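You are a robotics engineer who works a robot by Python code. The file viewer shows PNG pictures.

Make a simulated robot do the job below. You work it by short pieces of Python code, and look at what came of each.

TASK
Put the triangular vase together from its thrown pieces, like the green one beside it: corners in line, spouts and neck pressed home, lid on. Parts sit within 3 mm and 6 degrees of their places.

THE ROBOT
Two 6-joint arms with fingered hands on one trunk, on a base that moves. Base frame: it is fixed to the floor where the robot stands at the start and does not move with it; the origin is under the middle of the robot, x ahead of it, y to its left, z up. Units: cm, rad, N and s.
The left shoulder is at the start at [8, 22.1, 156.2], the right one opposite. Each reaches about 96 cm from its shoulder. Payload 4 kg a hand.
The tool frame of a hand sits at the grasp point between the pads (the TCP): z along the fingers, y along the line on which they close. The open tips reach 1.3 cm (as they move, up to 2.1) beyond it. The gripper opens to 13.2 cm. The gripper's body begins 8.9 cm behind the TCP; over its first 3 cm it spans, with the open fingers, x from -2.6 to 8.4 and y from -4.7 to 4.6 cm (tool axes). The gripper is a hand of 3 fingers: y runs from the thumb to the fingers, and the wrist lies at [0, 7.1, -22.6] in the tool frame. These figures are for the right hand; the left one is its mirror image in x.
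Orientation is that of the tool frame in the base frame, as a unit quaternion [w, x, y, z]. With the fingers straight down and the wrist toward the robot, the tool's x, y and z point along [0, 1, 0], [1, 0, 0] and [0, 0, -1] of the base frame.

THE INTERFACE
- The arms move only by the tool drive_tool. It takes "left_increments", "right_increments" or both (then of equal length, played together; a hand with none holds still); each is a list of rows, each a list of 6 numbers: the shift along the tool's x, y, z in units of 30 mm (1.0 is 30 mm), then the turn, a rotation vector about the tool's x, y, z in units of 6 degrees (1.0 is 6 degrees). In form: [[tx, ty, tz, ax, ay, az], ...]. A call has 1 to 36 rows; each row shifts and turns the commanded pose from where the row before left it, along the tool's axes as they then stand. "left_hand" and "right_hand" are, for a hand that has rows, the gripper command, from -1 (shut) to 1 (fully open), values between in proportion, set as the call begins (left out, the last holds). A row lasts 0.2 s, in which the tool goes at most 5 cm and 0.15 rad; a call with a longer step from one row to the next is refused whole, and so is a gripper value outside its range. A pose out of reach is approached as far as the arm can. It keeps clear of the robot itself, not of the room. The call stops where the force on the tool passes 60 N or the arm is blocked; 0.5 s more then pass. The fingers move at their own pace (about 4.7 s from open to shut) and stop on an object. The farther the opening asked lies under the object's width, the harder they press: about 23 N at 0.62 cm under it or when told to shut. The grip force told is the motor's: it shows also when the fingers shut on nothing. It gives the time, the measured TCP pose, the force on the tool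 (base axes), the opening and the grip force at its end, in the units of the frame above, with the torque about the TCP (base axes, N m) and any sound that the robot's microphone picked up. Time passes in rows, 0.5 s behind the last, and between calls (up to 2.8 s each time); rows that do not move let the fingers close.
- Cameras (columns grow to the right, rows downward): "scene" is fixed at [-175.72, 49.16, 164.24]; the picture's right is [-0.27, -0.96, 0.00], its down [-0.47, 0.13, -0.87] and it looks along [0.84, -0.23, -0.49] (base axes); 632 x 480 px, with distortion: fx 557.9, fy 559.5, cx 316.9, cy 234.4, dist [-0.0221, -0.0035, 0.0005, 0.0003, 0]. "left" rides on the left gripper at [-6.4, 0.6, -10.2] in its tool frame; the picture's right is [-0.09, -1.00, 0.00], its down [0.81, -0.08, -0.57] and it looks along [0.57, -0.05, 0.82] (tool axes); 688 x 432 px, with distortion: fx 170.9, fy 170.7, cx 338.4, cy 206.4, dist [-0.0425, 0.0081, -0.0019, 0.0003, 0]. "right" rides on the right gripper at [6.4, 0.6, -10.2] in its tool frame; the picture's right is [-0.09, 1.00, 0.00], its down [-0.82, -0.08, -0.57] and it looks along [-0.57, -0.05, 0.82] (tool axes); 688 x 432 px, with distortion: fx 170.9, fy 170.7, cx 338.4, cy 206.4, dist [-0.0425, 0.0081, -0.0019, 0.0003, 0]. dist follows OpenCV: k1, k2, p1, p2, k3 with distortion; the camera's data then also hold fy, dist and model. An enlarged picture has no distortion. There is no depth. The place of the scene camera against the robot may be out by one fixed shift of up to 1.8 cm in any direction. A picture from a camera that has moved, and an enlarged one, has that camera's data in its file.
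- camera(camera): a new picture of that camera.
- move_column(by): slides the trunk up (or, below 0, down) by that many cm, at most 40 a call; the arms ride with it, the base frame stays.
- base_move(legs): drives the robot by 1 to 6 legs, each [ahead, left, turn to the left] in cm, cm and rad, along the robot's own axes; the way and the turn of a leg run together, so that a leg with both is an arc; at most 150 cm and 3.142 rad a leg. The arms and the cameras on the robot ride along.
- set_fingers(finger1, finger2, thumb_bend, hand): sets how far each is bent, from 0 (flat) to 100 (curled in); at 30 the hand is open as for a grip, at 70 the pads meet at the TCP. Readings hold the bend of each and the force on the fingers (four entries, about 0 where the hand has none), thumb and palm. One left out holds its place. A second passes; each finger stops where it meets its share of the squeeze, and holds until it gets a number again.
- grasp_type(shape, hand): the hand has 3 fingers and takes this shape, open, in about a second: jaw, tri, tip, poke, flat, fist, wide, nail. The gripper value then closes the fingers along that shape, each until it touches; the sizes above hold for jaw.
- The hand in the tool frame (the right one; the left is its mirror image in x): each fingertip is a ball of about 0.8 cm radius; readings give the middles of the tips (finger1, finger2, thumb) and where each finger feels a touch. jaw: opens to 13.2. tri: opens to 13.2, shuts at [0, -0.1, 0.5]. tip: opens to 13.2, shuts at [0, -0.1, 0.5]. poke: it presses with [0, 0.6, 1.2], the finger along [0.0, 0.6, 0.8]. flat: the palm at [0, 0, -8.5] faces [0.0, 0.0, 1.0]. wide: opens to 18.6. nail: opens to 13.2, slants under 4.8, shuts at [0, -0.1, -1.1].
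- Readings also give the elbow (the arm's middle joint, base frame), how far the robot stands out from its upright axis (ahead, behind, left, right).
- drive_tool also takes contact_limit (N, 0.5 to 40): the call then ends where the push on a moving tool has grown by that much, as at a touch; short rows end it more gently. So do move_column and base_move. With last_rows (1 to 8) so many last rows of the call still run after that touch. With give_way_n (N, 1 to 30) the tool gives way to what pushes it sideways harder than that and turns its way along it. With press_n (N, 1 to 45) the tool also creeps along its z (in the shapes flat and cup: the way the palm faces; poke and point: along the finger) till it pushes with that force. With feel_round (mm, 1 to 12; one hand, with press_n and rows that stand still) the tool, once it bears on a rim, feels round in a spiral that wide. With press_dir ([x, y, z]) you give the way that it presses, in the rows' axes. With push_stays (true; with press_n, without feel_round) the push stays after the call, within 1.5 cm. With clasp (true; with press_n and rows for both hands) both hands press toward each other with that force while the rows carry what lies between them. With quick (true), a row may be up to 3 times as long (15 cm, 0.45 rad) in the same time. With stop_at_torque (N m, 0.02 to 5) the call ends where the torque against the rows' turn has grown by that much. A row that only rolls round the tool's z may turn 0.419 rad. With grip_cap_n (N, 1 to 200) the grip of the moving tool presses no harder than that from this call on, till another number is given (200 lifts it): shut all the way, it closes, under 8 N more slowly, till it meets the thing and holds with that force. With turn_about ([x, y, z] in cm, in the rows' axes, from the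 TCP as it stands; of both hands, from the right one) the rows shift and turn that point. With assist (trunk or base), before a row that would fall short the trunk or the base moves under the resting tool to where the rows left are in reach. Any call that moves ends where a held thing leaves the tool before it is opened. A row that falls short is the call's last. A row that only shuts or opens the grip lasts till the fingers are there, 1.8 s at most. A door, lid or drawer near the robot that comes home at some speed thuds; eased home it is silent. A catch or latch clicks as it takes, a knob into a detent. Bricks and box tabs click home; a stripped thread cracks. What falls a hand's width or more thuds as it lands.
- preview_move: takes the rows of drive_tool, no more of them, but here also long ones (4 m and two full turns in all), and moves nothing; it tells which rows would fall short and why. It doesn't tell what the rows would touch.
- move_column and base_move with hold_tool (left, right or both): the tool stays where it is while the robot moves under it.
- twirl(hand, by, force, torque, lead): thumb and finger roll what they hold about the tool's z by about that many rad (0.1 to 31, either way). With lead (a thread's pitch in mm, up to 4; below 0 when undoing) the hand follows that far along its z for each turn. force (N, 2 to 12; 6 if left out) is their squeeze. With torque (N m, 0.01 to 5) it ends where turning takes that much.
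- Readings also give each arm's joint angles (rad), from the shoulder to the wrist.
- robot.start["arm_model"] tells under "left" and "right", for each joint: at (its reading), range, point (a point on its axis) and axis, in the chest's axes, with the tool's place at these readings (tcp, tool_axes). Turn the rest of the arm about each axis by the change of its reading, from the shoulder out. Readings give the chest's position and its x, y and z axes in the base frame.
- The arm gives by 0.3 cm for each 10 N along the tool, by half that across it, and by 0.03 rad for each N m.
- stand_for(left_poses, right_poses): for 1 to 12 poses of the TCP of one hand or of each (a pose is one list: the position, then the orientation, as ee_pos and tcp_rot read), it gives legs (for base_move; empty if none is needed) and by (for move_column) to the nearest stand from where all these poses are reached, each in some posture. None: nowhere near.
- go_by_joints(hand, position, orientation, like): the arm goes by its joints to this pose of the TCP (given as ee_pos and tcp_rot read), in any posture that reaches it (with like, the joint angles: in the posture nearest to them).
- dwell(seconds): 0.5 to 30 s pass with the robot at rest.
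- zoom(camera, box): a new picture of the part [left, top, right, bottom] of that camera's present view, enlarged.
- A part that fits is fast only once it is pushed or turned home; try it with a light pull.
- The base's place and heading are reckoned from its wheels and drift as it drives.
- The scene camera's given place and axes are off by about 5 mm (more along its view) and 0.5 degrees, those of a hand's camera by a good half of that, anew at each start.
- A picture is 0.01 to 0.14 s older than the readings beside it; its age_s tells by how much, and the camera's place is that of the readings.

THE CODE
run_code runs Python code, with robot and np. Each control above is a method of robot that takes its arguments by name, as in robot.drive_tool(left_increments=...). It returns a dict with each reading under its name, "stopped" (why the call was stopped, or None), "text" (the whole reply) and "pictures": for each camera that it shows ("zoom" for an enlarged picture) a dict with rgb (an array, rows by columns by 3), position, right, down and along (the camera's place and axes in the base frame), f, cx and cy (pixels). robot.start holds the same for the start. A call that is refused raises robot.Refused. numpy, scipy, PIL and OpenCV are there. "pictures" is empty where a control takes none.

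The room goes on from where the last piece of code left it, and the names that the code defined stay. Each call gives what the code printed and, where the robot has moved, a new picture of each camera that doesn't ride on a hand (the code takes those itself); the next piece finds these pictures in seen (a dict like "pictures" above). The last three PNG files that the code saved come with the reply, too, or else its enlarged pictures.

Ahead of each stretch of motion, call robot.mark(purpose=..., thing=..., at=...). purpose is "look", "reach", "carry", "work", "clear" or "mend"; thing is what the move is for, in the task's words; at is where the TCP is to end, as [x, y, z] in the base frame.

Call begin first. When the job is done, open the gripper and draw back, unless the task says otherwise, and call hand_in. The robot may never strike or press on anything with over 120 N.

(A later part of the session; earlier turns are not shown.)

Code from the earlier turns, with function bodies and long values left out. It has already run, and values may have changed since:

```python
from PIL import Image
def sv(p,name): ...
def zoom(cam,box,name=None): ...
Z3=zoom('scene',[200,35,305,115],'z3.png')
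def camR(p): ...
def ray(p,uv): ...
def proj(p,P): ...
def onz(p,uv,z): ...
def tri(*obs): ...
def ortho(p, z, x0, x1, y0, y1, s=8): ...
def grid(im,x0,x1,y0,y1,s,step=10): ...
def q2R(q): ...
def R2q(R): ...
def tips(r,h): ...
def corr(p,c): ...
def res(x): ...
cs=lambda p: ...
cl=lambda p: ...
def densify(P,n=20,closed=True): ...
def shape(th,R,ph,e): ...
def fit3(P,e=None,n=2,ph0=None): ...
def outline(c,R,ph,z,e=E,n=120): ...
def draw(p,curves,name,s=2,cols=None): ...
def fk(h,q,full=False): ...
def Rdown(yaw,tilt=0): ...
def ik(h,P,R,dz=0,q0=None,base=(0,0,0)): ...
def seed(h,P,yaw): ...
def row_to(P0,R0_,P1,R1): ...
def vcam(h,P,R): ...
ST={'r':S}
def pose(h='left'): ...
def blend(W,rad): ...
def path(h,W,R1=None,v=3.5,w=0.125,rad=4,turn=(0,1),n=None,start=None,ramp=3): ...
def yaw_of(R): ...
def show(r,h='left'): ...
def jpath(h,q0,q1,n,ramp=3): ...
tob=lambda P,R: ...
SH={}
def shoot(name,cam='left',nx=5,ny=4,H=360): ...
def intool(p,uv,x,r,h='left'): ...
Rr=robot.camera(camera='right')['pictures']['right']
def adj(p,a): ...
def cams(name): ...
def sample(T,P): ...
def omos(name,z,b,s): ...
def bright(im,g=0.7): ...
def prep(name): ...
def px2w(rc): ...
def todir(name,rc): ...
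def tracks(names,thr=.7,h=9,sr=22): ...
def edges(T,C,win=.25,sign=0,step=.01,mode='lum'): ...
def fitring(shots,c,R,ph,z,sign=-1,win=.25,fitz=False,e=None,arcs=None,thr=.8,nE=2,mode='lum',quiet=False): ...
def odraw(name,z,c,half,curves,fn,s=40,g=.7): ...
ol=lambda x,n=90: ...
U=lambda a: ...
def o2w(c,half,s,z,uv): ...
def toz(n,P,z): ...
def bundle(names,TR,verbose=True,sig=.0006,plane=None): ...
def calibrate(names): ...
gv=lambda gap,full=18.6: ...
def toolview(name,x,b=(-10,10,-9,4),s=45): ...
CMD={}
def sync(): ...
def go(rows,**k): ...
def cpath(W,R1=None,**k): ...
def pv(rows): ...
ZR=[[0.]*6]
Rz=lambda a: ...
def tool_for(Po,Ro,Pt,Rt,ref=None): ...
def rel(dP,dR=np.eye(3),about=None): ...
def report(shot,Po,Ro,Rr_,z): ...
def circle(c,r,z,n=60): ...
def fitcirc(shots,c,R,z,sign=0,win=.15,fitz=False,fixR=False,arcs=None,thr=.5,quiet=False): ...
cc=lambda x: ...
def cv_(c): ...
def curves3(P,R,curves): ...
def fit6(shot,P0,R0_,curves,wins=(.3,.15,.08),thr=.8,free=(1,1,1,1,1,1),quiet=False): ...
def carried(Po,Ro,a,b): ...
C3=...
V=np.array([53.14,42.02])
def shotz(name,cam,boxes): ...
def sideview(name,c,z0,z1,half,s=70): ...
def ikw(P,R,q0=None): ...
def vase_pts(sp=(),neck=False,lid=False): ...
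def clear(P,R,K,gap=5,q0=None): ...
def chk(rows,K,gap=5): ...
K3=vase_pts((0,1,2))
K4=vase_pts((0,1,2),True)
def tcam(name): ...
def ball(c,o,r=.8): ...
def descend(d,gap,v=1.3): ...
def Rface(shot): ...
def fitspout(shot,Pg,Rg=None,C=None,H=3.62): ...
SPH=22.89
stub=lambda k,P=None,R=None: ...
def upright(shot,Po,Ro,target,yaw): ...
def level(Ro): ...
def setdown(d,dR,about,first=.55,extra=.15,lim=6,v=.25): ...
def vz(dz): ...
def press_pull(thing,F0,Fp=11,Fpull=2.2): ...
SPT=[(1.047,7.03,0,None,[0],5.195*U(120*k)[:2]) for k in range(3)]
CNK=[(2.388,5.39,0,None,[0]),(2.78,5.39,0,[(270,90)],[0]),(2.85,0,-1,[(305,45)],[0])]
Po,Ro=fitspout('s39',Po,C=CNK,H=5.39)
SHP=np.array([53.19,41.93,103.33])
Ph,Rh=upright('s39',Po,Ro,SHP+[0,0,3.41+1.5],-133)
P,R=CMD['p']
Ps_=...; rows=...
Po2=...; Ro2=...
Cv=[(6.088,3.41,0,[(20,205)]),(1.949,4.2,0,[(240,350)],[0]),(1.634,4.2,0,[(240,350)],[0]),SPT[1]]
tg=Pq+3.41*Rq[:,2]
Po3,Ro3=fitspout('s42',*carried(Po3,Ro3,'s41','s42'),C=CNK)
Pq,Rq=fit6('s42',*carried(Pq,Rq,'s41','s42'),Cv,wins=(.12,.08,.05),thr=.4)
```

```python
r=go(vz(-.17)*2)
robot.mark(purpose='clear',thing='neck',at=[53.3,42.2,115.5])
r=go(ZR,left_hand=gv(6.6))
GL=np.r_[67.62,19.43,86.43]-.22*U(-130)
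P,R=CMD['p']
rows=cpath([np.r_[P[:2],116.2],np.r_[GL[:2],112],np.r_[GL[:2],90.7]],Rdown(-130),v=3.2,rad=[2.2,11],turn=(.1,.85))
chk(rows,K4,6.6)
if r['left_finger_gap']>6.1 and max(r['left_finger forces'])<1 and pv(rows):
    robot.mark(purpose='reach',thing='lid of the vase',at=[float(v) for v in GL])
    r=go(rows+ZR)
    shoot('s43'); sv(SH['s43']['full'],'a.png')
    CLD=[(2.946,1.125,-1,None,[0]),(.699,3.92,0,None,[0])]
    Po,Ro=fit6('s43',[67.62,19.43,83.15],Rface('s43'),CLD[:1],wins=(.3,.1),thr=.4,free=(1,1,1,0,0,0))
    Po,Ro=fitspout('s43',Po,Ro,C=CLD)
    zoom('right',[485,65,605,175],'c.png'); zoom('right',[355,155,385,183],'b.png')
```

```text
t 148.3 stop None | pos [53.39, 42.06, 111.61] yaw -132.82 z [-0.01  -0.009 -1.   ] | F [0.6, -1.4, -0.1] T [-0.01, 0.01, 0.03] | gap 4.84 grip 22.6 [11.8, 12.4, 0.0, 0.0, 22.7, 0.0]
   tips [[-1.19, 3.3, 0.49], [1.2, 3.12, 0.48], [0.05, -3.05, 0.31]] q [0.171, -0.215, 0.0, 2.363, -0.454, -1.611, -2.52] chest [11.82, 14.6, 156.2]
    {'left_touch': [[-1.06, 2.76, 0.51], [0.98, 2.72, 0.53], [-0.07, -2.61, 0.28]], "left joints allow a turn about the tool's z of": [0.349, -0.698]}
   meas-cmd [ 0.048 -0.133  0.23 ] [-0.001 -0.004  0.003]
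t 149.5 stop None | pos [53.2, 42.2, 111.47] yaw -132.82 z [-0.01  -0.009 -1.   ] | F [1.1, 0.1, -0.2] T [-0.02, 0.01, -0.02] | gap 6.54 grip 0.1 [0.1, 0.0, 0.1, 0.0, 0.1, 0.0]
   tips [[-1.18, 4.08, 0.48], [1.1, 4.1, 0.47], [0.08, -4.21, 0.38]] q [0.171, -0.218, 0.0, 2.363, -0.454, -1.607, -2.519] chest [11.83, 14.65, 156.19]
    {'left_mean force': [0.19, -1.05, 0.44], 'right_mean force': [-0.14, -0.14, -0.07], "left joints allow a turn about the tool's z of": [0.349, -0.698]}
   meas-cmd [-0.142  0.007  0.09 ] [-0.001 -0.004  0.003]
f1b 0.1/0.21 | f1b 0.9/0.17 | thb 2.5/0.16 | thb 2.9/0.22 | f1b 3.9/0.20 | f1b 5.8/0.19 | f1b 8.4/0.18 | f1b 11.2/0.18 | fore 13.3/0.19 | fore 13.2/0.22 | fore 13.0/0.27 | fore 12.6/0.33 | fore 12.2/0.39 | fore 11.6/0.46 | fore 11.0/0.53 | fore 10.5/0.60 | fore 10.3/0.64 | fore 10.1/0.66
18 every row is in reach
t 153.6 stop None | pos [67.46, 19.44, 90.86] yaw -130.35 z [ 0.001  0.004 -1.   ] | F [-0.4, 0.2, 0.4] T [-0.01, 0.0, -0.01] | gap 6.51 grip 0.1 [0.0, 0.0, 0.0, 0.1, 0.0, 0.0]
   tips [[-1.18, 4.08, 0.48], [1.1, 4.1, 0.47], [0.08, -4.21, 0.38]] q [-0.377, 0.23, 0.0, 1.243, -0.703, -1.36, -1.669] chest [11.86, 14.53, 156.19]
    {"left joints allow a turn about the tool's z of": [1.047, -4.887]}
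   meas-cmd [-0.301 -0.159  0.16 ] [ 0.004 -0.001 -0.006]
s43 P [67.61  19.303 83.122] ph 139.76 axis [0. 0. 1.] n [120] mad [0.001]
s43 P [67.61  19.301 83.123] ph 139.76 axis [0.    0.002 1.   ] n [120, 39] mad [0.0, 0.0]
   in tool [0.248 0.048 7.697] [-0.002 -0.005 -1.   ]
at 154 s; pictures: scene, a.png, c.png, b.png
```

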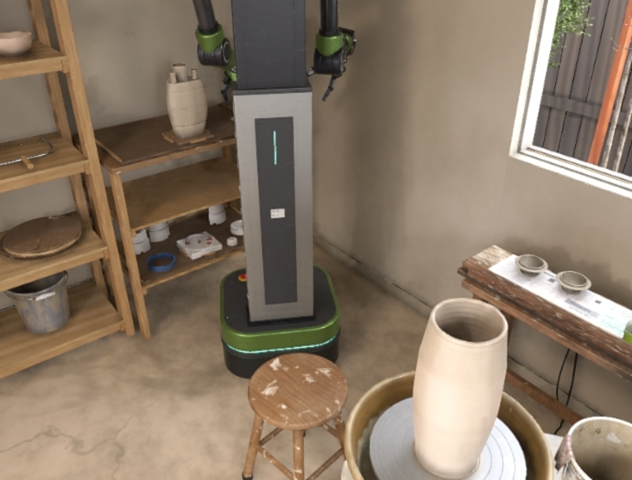

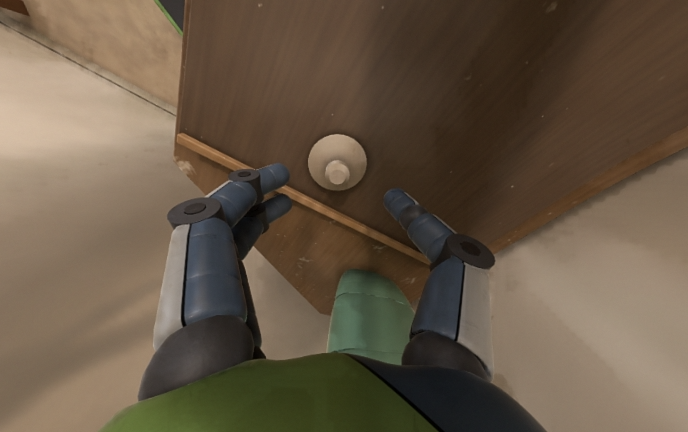

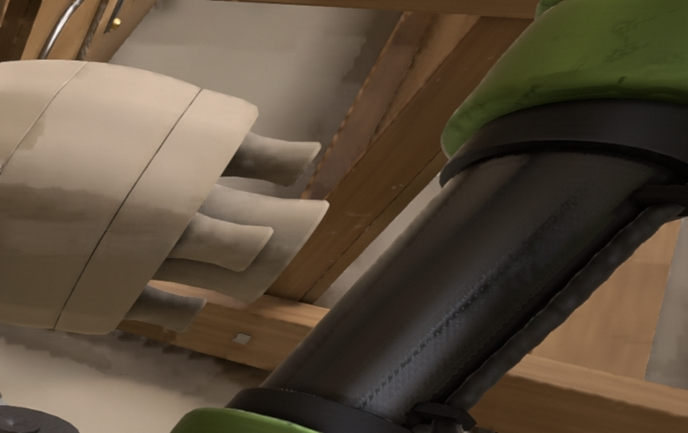

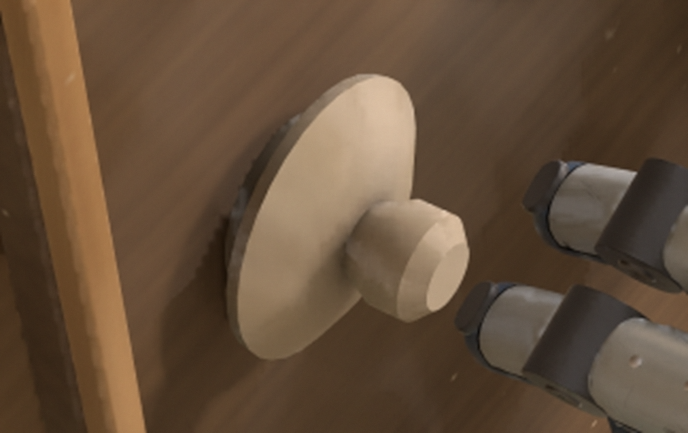

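```python
r=descend([.21,-.17,4.35],3.8)
r=go(ZR*4,left_hand=-1,grip_cap_n=14)
shoot('s44'); zoom('left',[260,120,410,245],'a.png')
CLD[0]=(2.946,1.125,-1,[(265,45)],[0])
Pt,Rt=tcam('s44')
Po,Ro=fit6('s44',Pt+Rt@[0,.2,3.3],Rface('s44'),CLD[:1],wins=(.3,.1),thr=.4,free=(1,1,1,0,0,0))
Po,Ro=fit6('s44',Po,Ro,CLD,wins=(.15,),thr=.4,free=(1,1,1,1,1,0))
Po,Ro=fitspout('s44',Po,Ro,C=CLD)
odraw('s44',85.5,Po,5,curves3(Po,Ro,CLD),'b.png',s=70)
```

```text
t 155.1 stop None | pos [67.78, 19.54, 86.4] yaw -130.35 z [ 0.003  0.003 -1.   ] | F [-0.1, -0.1, 0.0] T [0.02, -0.01, 0.01] | gap 3.73 grip 0.0 [0.0, 0.0, 0.0, 0.0, 0.1, 0.0]
   tips [[-1.19, 2.7, 0.5], [1.2, 2.72, 0.46], [0.01, -2.81, 0.35]] q [-0.37, 0.284, 0.0, 1.037, -0.731, -1.239, -1.569] chest [11.86, 14.53, 156.19]
    {"left joints allow a turn about the tool's z of": [1.047, -1.396]}
   meas-cmd [-0.252 -0.054  0.05 ] [ 0.003 -0.003 -0.006]
t 158.0 stop None | pos [67.76, 19.54, 86.41] yaw -130.35 z [ 0.003  0.003 -1.   ] | F [-0.2, -0.2, 1.6] T [-0.01, 0.02, -0.01] | gap 1.31 grip 13.5 [7.5, 5.0, 0.0, 0.0, 11.7, 0.0]
   tips [[-1.18, 1.79, 0.51], [1.19, 1.21, 0.59], [-0.01, -1.39, 0.41]] q [-0.37, 0.284, 0.0, 1.037, -0.73, -1.241, -1.571] chest [11.86, 14.53, 156.19]
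    {'left_mean force': [-0.07, -0.1, 0.41], 'left_touch': [[-0.83, 1.14, 0.49], [0.68, 0.85, 0.56], [-0.29, -0.87, 0.43]], 'right_mean force': [-0.03, 0.07, 0.01], "left joints allow a turn about the tool's z of": [1.047, -1.396]}
   meas-cmd [-0.272 -0.054  0.06 ] [ 0.003 -0.003 -0.006]
s44 P [67.655 19.441 83.171] ph 139.72 axis [0. 0. 1.] n [47] mad [0.009]
s44 P [67.668 19.45  83.149] ph 139.72 axis [-0.008 -0.01   1.   ] n [47, 40] mad [0.005, 0.003]
s44 P [67.669 19.452 83.146] ph 139.72 axis [-0.008 -0.011  1.   ] n [47, 40] mad [0.0, 0.0]
   in tool [-0.184  0.252  3.315] [-0.001  0.01  -1.   ]
at 158 s; pictures: scene, a.png, b.png
```

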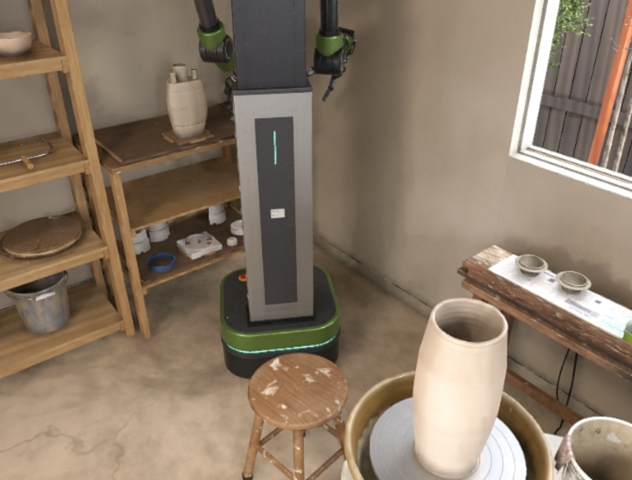

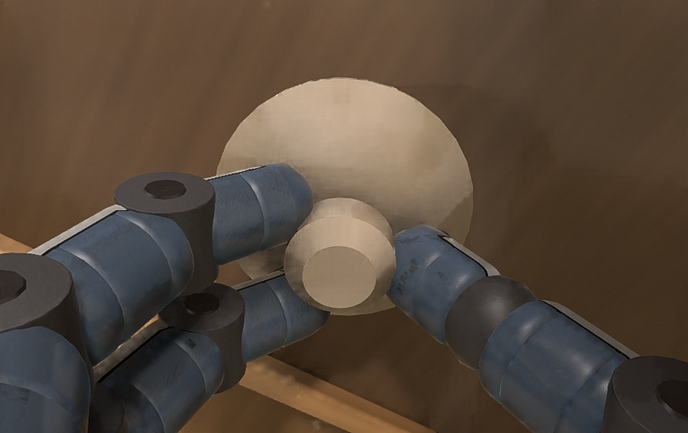

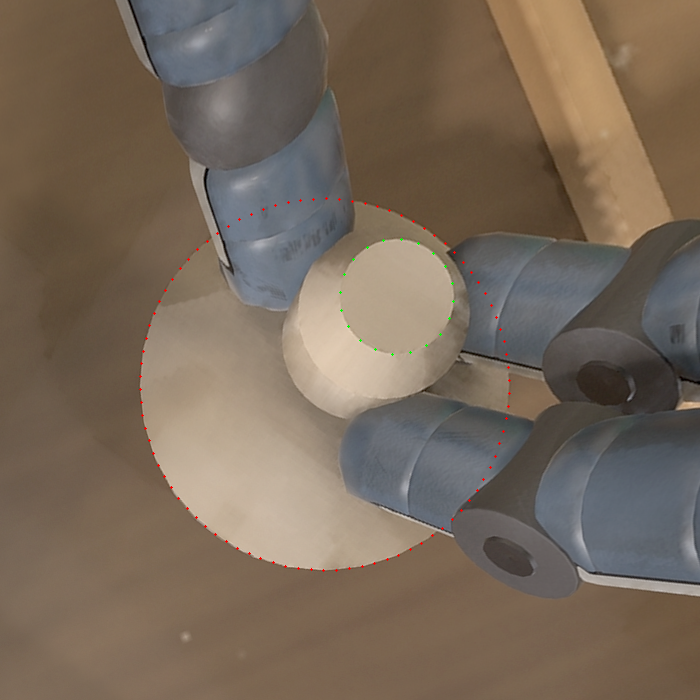

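```python
SHP=np.array([53.14,41.95,103.33])
Ph,Rh=upright('s44',Po,Ro,SHP+[0,0,3.41+5.39+.8],-130); print(Ph)
robot.mark(purpose='carry',thing='lid onto the neck',at=[float(Ph[0]),float(Ph[1]),float(Ph[2]-1.7)])
sync(); P,R=CMD['p']
rows,Ps_,_=path('left',[np.r_[P[:2],117.0],np.r_[Ph[:2],117.7],Ph],Rh,v=3.0,rad=[14,2.2],turn=(.25,.7),start=CMD['p'],ramp=4)
chk(rows,K4,1.5)
print([round(float(K4.query(circle(p,2.95,p[2]-3.3,36))[0].min()),1) for p in Ps_])
if pv(rows):
    r=go(rows+ZR)
    shoot('s45'); shotz('r45','right',[[515,90,605,170]])
    Po2,Ro2=fitspout('s45',*carried(Po,Ro,'s44','s45'),C=CLD)
    odraw('s45',107.5,V,9,curves3(SHP,Rz(SPH),C3[:1]+SPT)+curves3(Po2,Ro2,CLD),'b.png',s=50)
    sv(SH['r45']['tiles'][0],'c.png')
```

```text
[ 53.467  42.05  116.242]
fore 9.9/0.76 | fore 10.0/0.73 | fore 10.2/0.68 | fore 10.5/0.62 | fore 11.0/0.55 | fore 11.5/0.48 | fore 12.1/0.42 | fore 12.6/0.36 | fore 13.1/0.30 | fore 13.5/0.24 | fore 13.9/0.18 | fore 14.0/0.13 | fore 14.1/0.10 | f1b 12.0/0.09 | f1b 9.9/0.09 | f1b 7.9/0.10 | f1b 6.2/0.11 | f1b 4.5/0.13 | thb 4.0/0.15 | f2b 4.0/0.13 | f2b 3.4/0.13 | f2b 2.8/0.14
[18.2, 17.9, 17.5, 17.0, 16.7, 16.4, 16.5, 16.6, 16.7, 16.4, 15.7, 14.4, 12.5, 10.1, 7.8, 5.6, 3.5, 2.2, 2.2, 2.2, 1.5, 0.8]
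22 every row is in reach
t 162.9 stop None | pos [53.69, 41.93, 116.33] yaw -129.77 z [-0.007 -0.008 -1.   ] | F [-0.4, -0.2, -0.2] T [0.03, 0.01, 0.02] | gap 1.31 grip 14.2 [7.8, 5.4, 0.1, 0.0, 12.5, 0.0]
   tips [[-1.18, 1.79, 0.51], [1.18, 1.11, 0.54], [0.1, -1.33, 0.29]] q [0.154, -0.119, 0.0, 2.438, -0.503, -1.785, -2.55] chest [11.85, 14.65, 156.25]
    {'left_touch': [[-0.82, 1.23, 0.46], [0.68, 0.83, 0.46], [-0.21, -0.85, 0.43]], "left joints allow a turn about the tool's z of": [0.524, -0.349]}
   meas-cmd [ 0.223 -0.12   0.088] [-0.001 -0.     0.004]
s45 P [ 53.462  41.989 113.015] ph 140.18 axis [-0.028 -0.004  1.   ] n [37, 40] mad [0.008, 0.0]
   in tool [-0.136  0.188  3.333] [-0.017  0.032 -0.999]
at 163 s; pictures: scene, b.png, c.png
```

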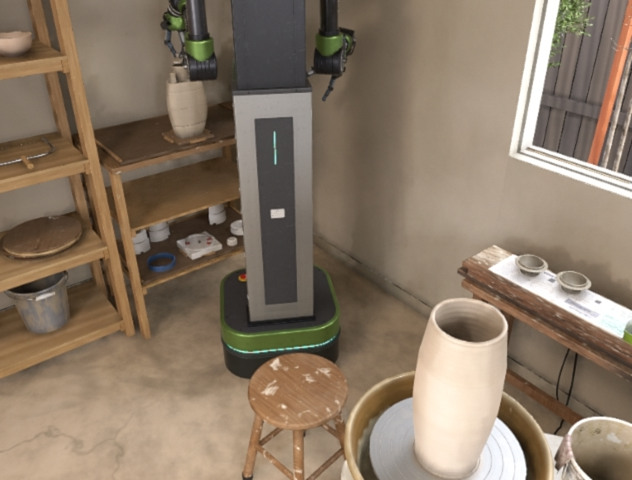

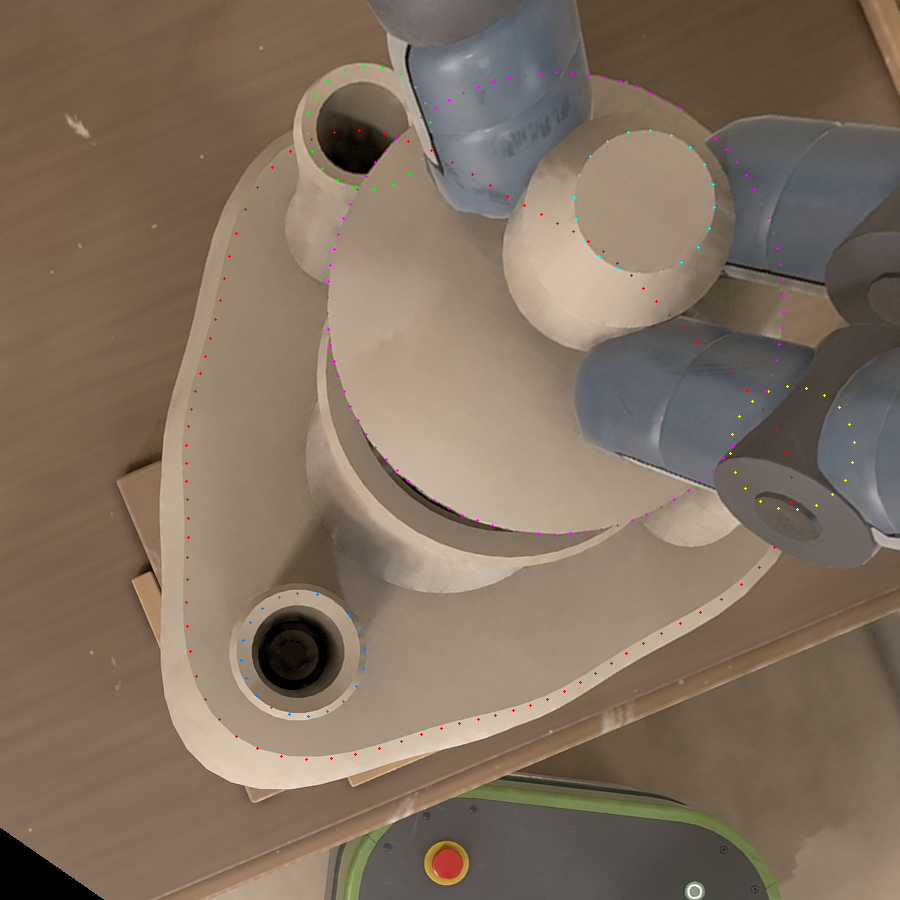

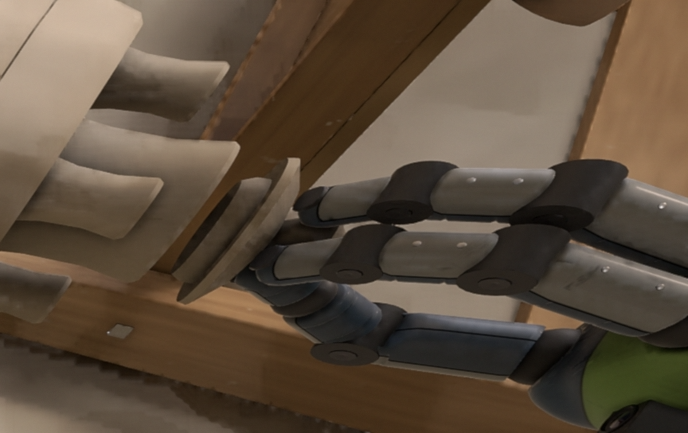

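```python
CLD[0]=(2.946,1.125,0,[(270,55),(188,205)],[0])
Po2,Ro2=fitspout('s45',Po2,Ro2,C=CLD)
Cv=[(6.088,3.41,0,[(25,220)]),SPT[1],(2.78,8.8,0,[(70,160)],[0])]
Pq,Rq=fit6('s45',SHP+[.05,.08,0],Rz(SPH),Cv[:1],wins=(.1,.07),thr=.4,free=(1,1,1,0,0,1))
Pq,Rq=fit6('s45',Pq,Rq,Cv,wins=(.06,.05),thr=.4)
tg=Pq+(8.8-.9)*Rq[:,2]; print(tg,tg-Po2)
if ST['mad']<.012 and np.linalg.norm((tg-Po2)[:2])<.45:
    r=setdown(tg-Po2,level(Ro2),Po2,first=.55,extra=.25,lim=7)
    shoot('s46'); zoom('right',[515,90,605,170],'c.png'); zoom('left',[260,100,410,245],'a.png')
    Po3,Ro3=fitspout('s46',*carried(Po2,Ro2,'s45','s46'),C=CLD)
    Pq,Rq=fit6('s46',Po3-(tg-Pq),Rq,Cv[:2],wins=(.15,.08,.05),thr=.4,free=(1,1,1,0,0,1)); print(Pq+7.9*Rq[:,2]-Po3)
```

```text
s45 P [ 53.469  41.993 113.015] ph 140.17 axis [-0.03  -0.005  1.   ] n [50, 40] mad [0.009, 0.0]
   in tool [-0.133  0.18   3.333] [-0.018  0.034 -0.999]
s45 P [ 53.199  42.035 103.333] ph 22.98 axis [0. 0. 1.] n [130] mad [0.001]
s45 P [ 53.193  42.034 103.329] ph 22.99 axis [0.002 0.001 1.   ] n [130, 118, 30] mad [0.0, 0.0, 0.001]
[ 53.207  42.04  111.229] [-0.262  0.047 -1.785]
t 165.5 stop stopped in row 9 (left hand): the force on the tool changed by as much as was asked; the commanded pose now lies on the row's line, as far along as the tool got | pos [53.46, 42.12, 114.7] yaw -129.75 z [-0.039 -0.014 -0.999] | F [-0.4, 0.6, 2.0] T [0.01, -0.02, -0.01] | gap 1.32 grip 13.7 [8.6, 5.9, 0.0, 0.0, 13.6, 0.1]
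   tips [[-1.18, 1.58, 0.53], [1.18, 1.11, 0.54], [0.05, -1.42, 0.4]] q [0.162, -0.133, 0.0, 2.398, -0.492, -1.763, -2.541] chest [11.83, 14.64, 156.25]
    {'left_touch': [[-0.82, 1.14, 0.5], [0.71, 0.78, 0.47], [-0.12, -0.8, 0.41]], "left joints allow a turn about the tool's z of": [0.524, -0.349], 'stopped in row 9 (left hand)': "the force on the tool changed by as much as was asked; the commanded pose now lies on the row's line, as far along as the tool got"}
   meas-cmd [0.157 0.008 0.501] [-0.001  0.002  0.004]
s46 P [ 53.056  42.07  111.356] ph 140.23 axis [0.004 0.001 1.   ] n [53, 40] mad [0.009, 0.0]
   in tool [-0.136  0.165  3.311] [-0.017  0.034 -0.999]
s46 P [ 53.068  41.994 103.371] ph 22.94 axis [0.002 0.001 1.   ] n [130, 118] mad [0.0, 0.0]
[ 0.027 -0.07  -0.085]
at 166 s; pictures: scene, c.png, a.png
```

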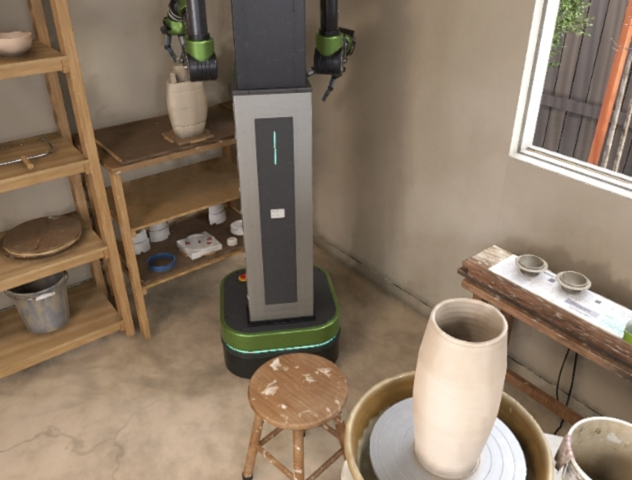

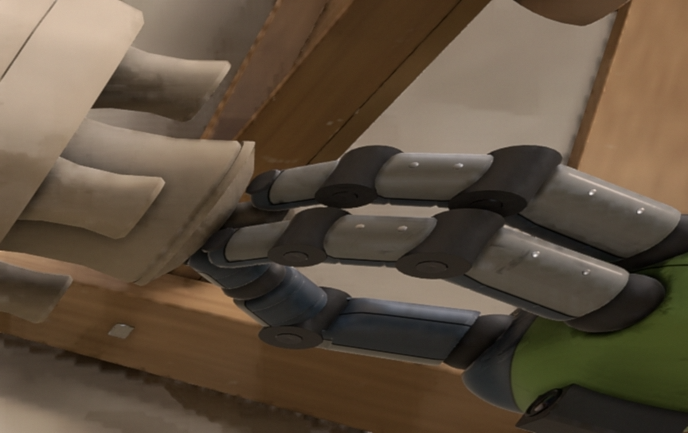

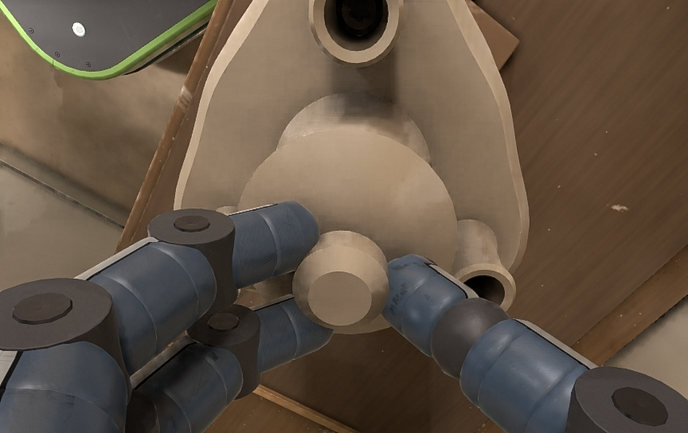

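```python
P,R=CMD['p']
rows=cpath([np.r_[P[:2],119.2],np.r_[50,58,119]],Rdown(-105),v=2.8,rad=[2.0],turn=(.1,.95))
K5=vase_pts((0,1,2),True,True); chk(rows,K5,5)
if pv(rows):
    robot.mark(purpose='clear',thing='lid and finished vase',at=[50.0,58.0,119.0])
    r=go(ZR,left_hand=gv(4.8))
    if r['left_finger_gap']>4:
        r=go(rows,left_hand=gv(11))
        shoot('s47'); sv(SH['s47']['full'],'a.png'); zoom('right',[400,50,610,180],'c.png'); zoom('scene',[130,50,255,145],'b.png')
```

```text
f1b 1.2/0.17 | f1b 1.6/0.15 | f2b 2.7/0.11 | f2b 2.5/0.11 | f2b 3.1/0.12 | f2b 4.7/0.13 | f2b 6.9/0.14 | f2b 9.0/0.15 | f2b 10.2/0.17 | f2b 10.6/0.18
10 every row is in reach
t 166.9 stop None | pos [53.41, 42.08, 114.64] yaw -129.75 z [-0.039 -0.014 -0.999] | F [-0.9, 0.3, -0.4] T [0.01, 0.04, 0.02] | gap 4.79 grip 0.0 [0.0, 0.0, 0.0, 0.0, 0.0, 0.0]
   tips [[-1.2, 3.18, 0.55], [1.16, 3.18, 0.52], [0.02, -3.31, 0.39]] q [0.162, -0.134, 0.0, 2.398, -0.49, -1.761, -2.539] chest [11.86, 14.64, 156.25]
    {'left_mean force': [-0.17, 0.16, 0.87], 'right_mean force': [-0.21, 0.09, -0.35], "left joints allow a turn about the tool's z of": [0.524, -0.349]}
   meas-cmd [-0.05 -0.04 -0.06] [0. 0. 0.]
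t 169.4 stop None | pos [49.96, 57.98, 118.72] yaw -105.06 z [ 0.001 -0.004 -1.   ] | F [-1.1, 0.1, -0.1] T [0.03, 0.02, 0.0] | gap 10.97 grip 0.1 [0.0, 0.0, 0.0, 0.1, 0.0, 0.0]
   tips [[-1.19, 6.22, 0.62], [1.23, 6.33, 0.49], [0.01, -6.41, 0.41]] q [0.656, 0.01, 0.0, 2.391, -0.476, -1.829, -2.634] chest [11.85, 14.86, 156.21]
    {"left joints allow a turn about the tool's z of": [0.349, -0.349]}
   meas-cmd [-0.04 -0.02 -0.28] [-0.004 -0.001 -0.001]
at 169 s; pictures: scene, a.png, c.png, b.png
```

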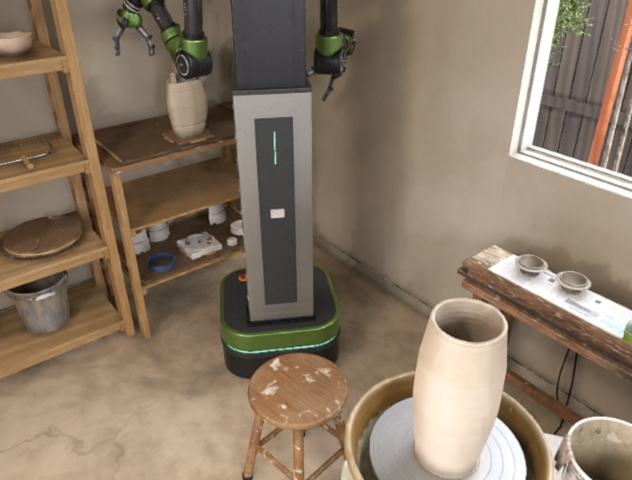

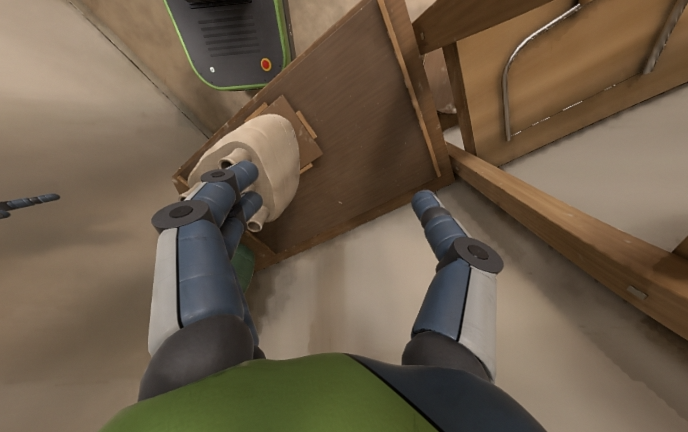

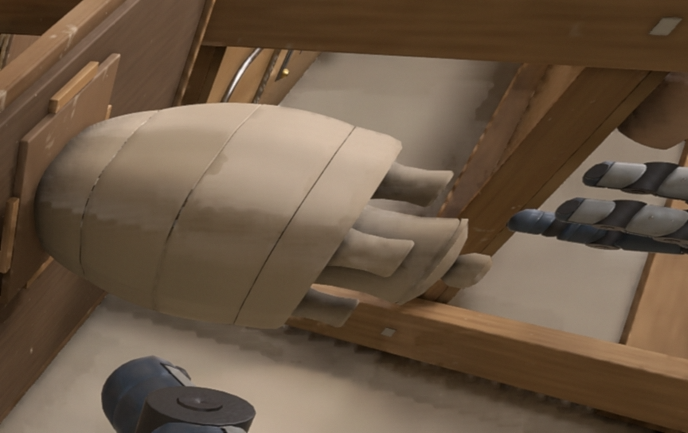

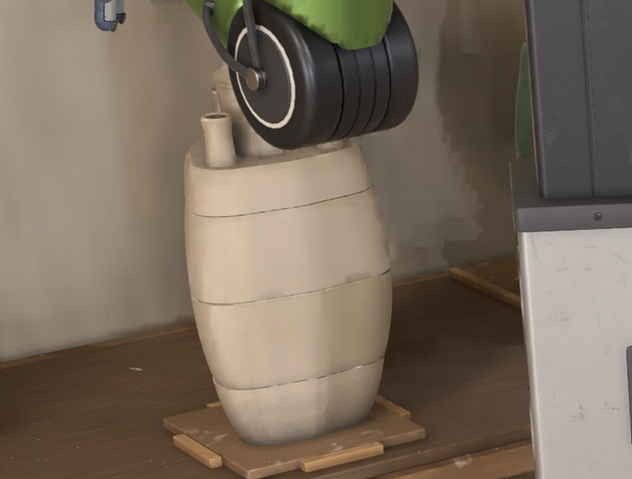

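```python
shotz('rF','right',[[405,70,475,140],[455,70,535,155],[505,80,595,160],[315,220,385,300],[360,245,430,320]])
shotz('cF','scene',[[160,62,215,104],[160,98,215,142]])
gp=tri((cams('rF')[4],proj(cams('rF')[4],onz(corr(Rr,np.zeros(6)),(414,304),113.5))[0]),(cs(Z3),(290,42)))[0]; print(gp)
a=sideview('rF',V,82,117,11,s=26); b=sideview('cF',V,82,117,11,s=26); c=sideview('rF',gp,79.8,114.8,11,s=26)
h=min(len(a),len(b),len(c)); Image.fromarray(np.hstack([a[:h],b[:h],c[:h]])).save('a.png')
Image.fromarray(sideview('rF',V,101,117,10,s=55)).save('b.png')
zoom('left',[170,95,330,245],'c.png');
```

```text
[ 92.22    8.612 112.021]
at 169 s; pictures: a.png, b.png, c.png
```

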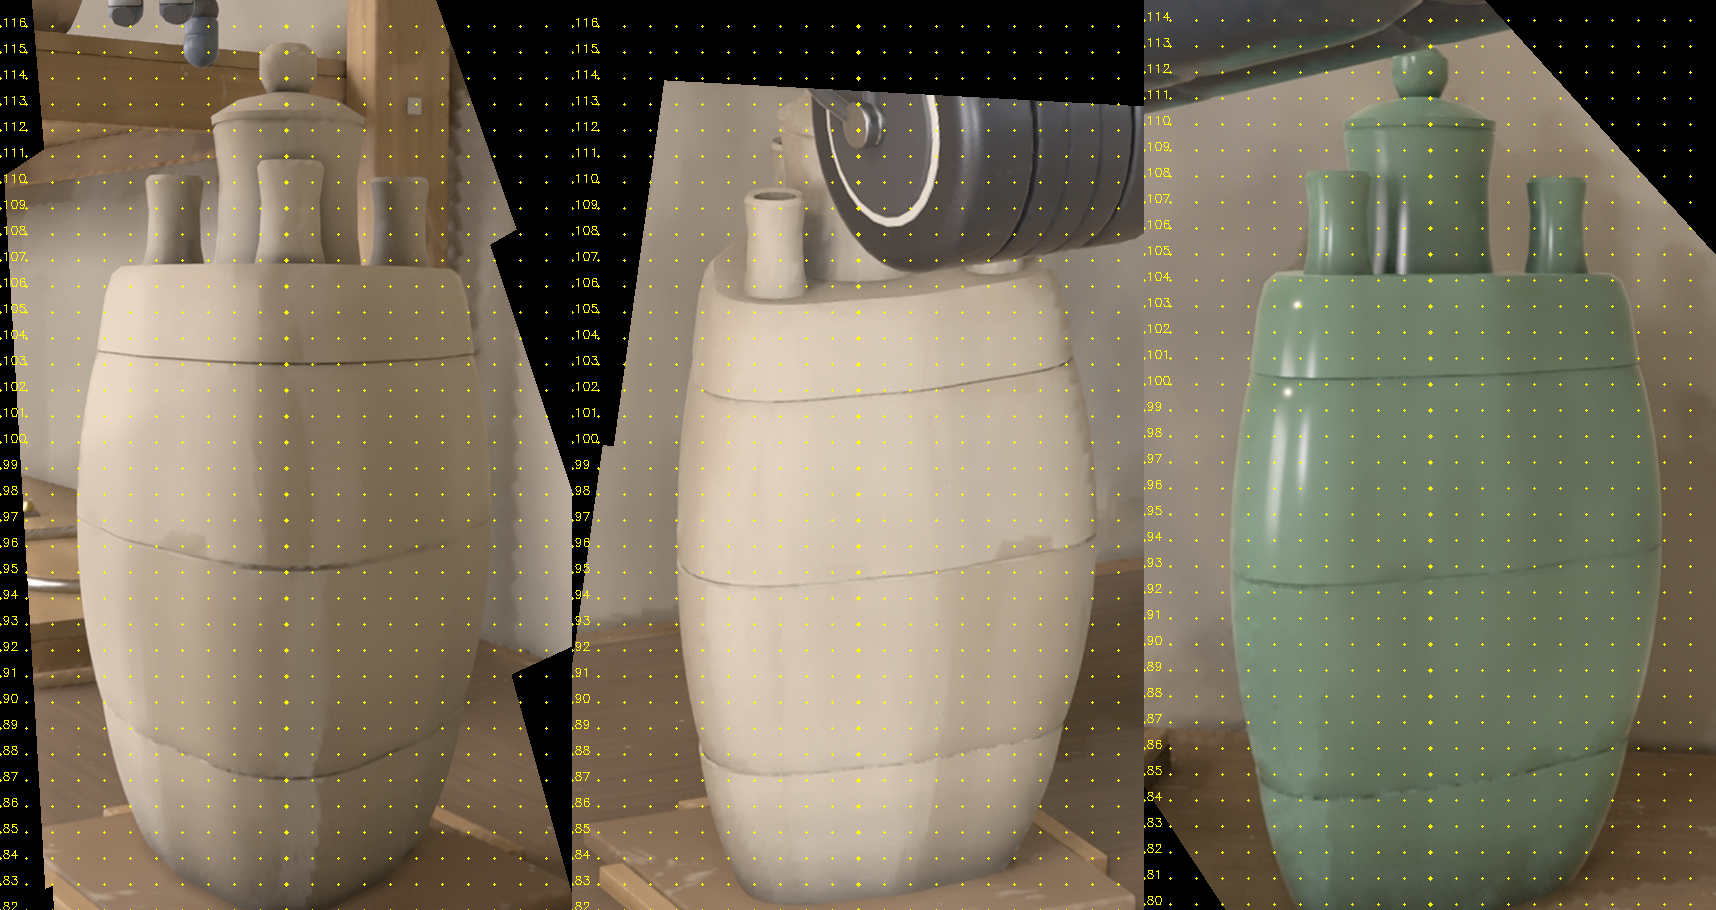

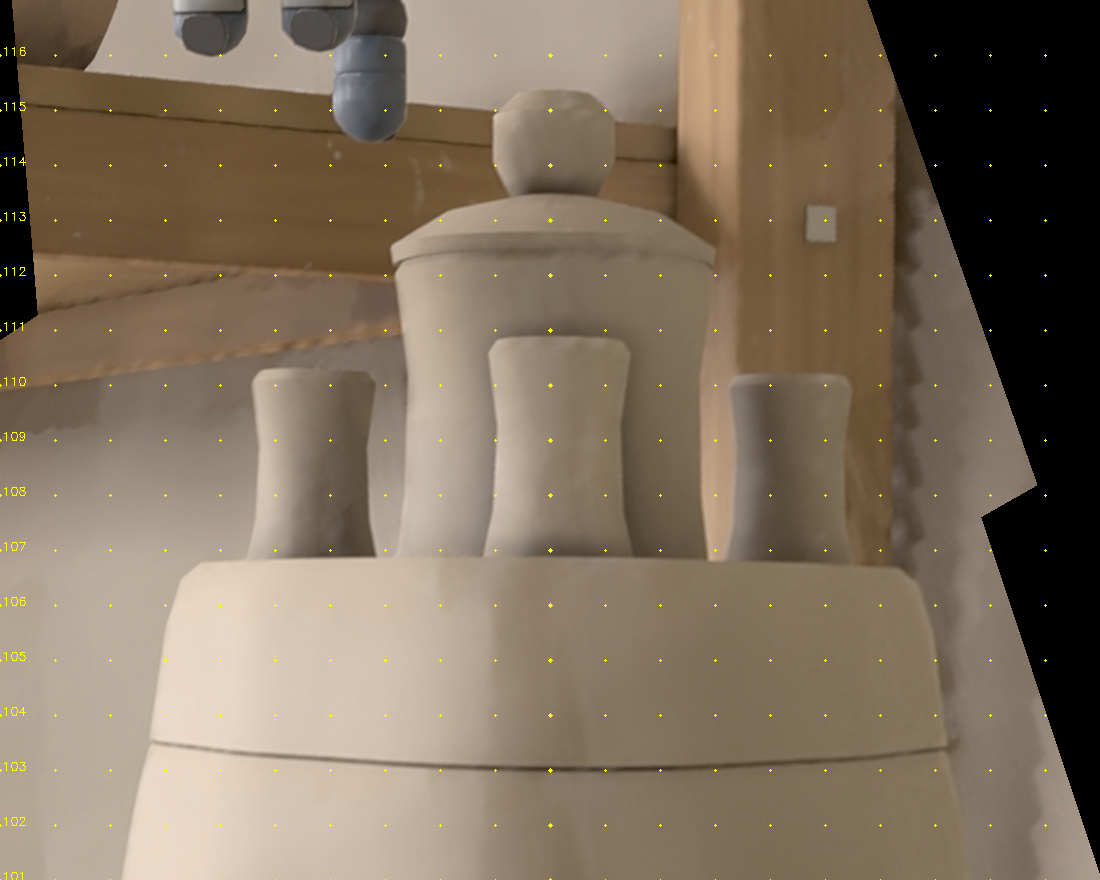

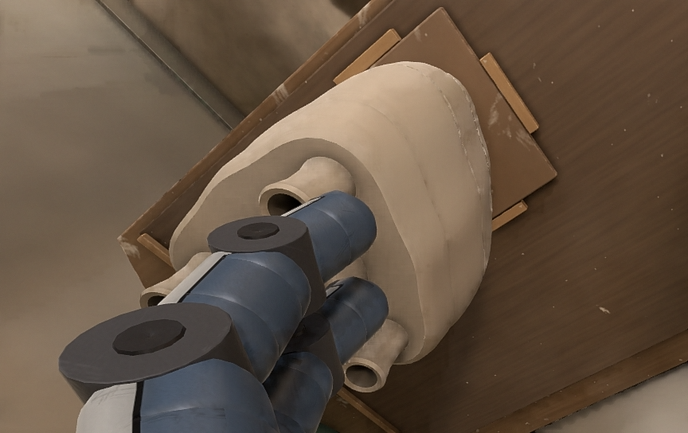

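Request:
hand_in()

```text
Handed in.
```

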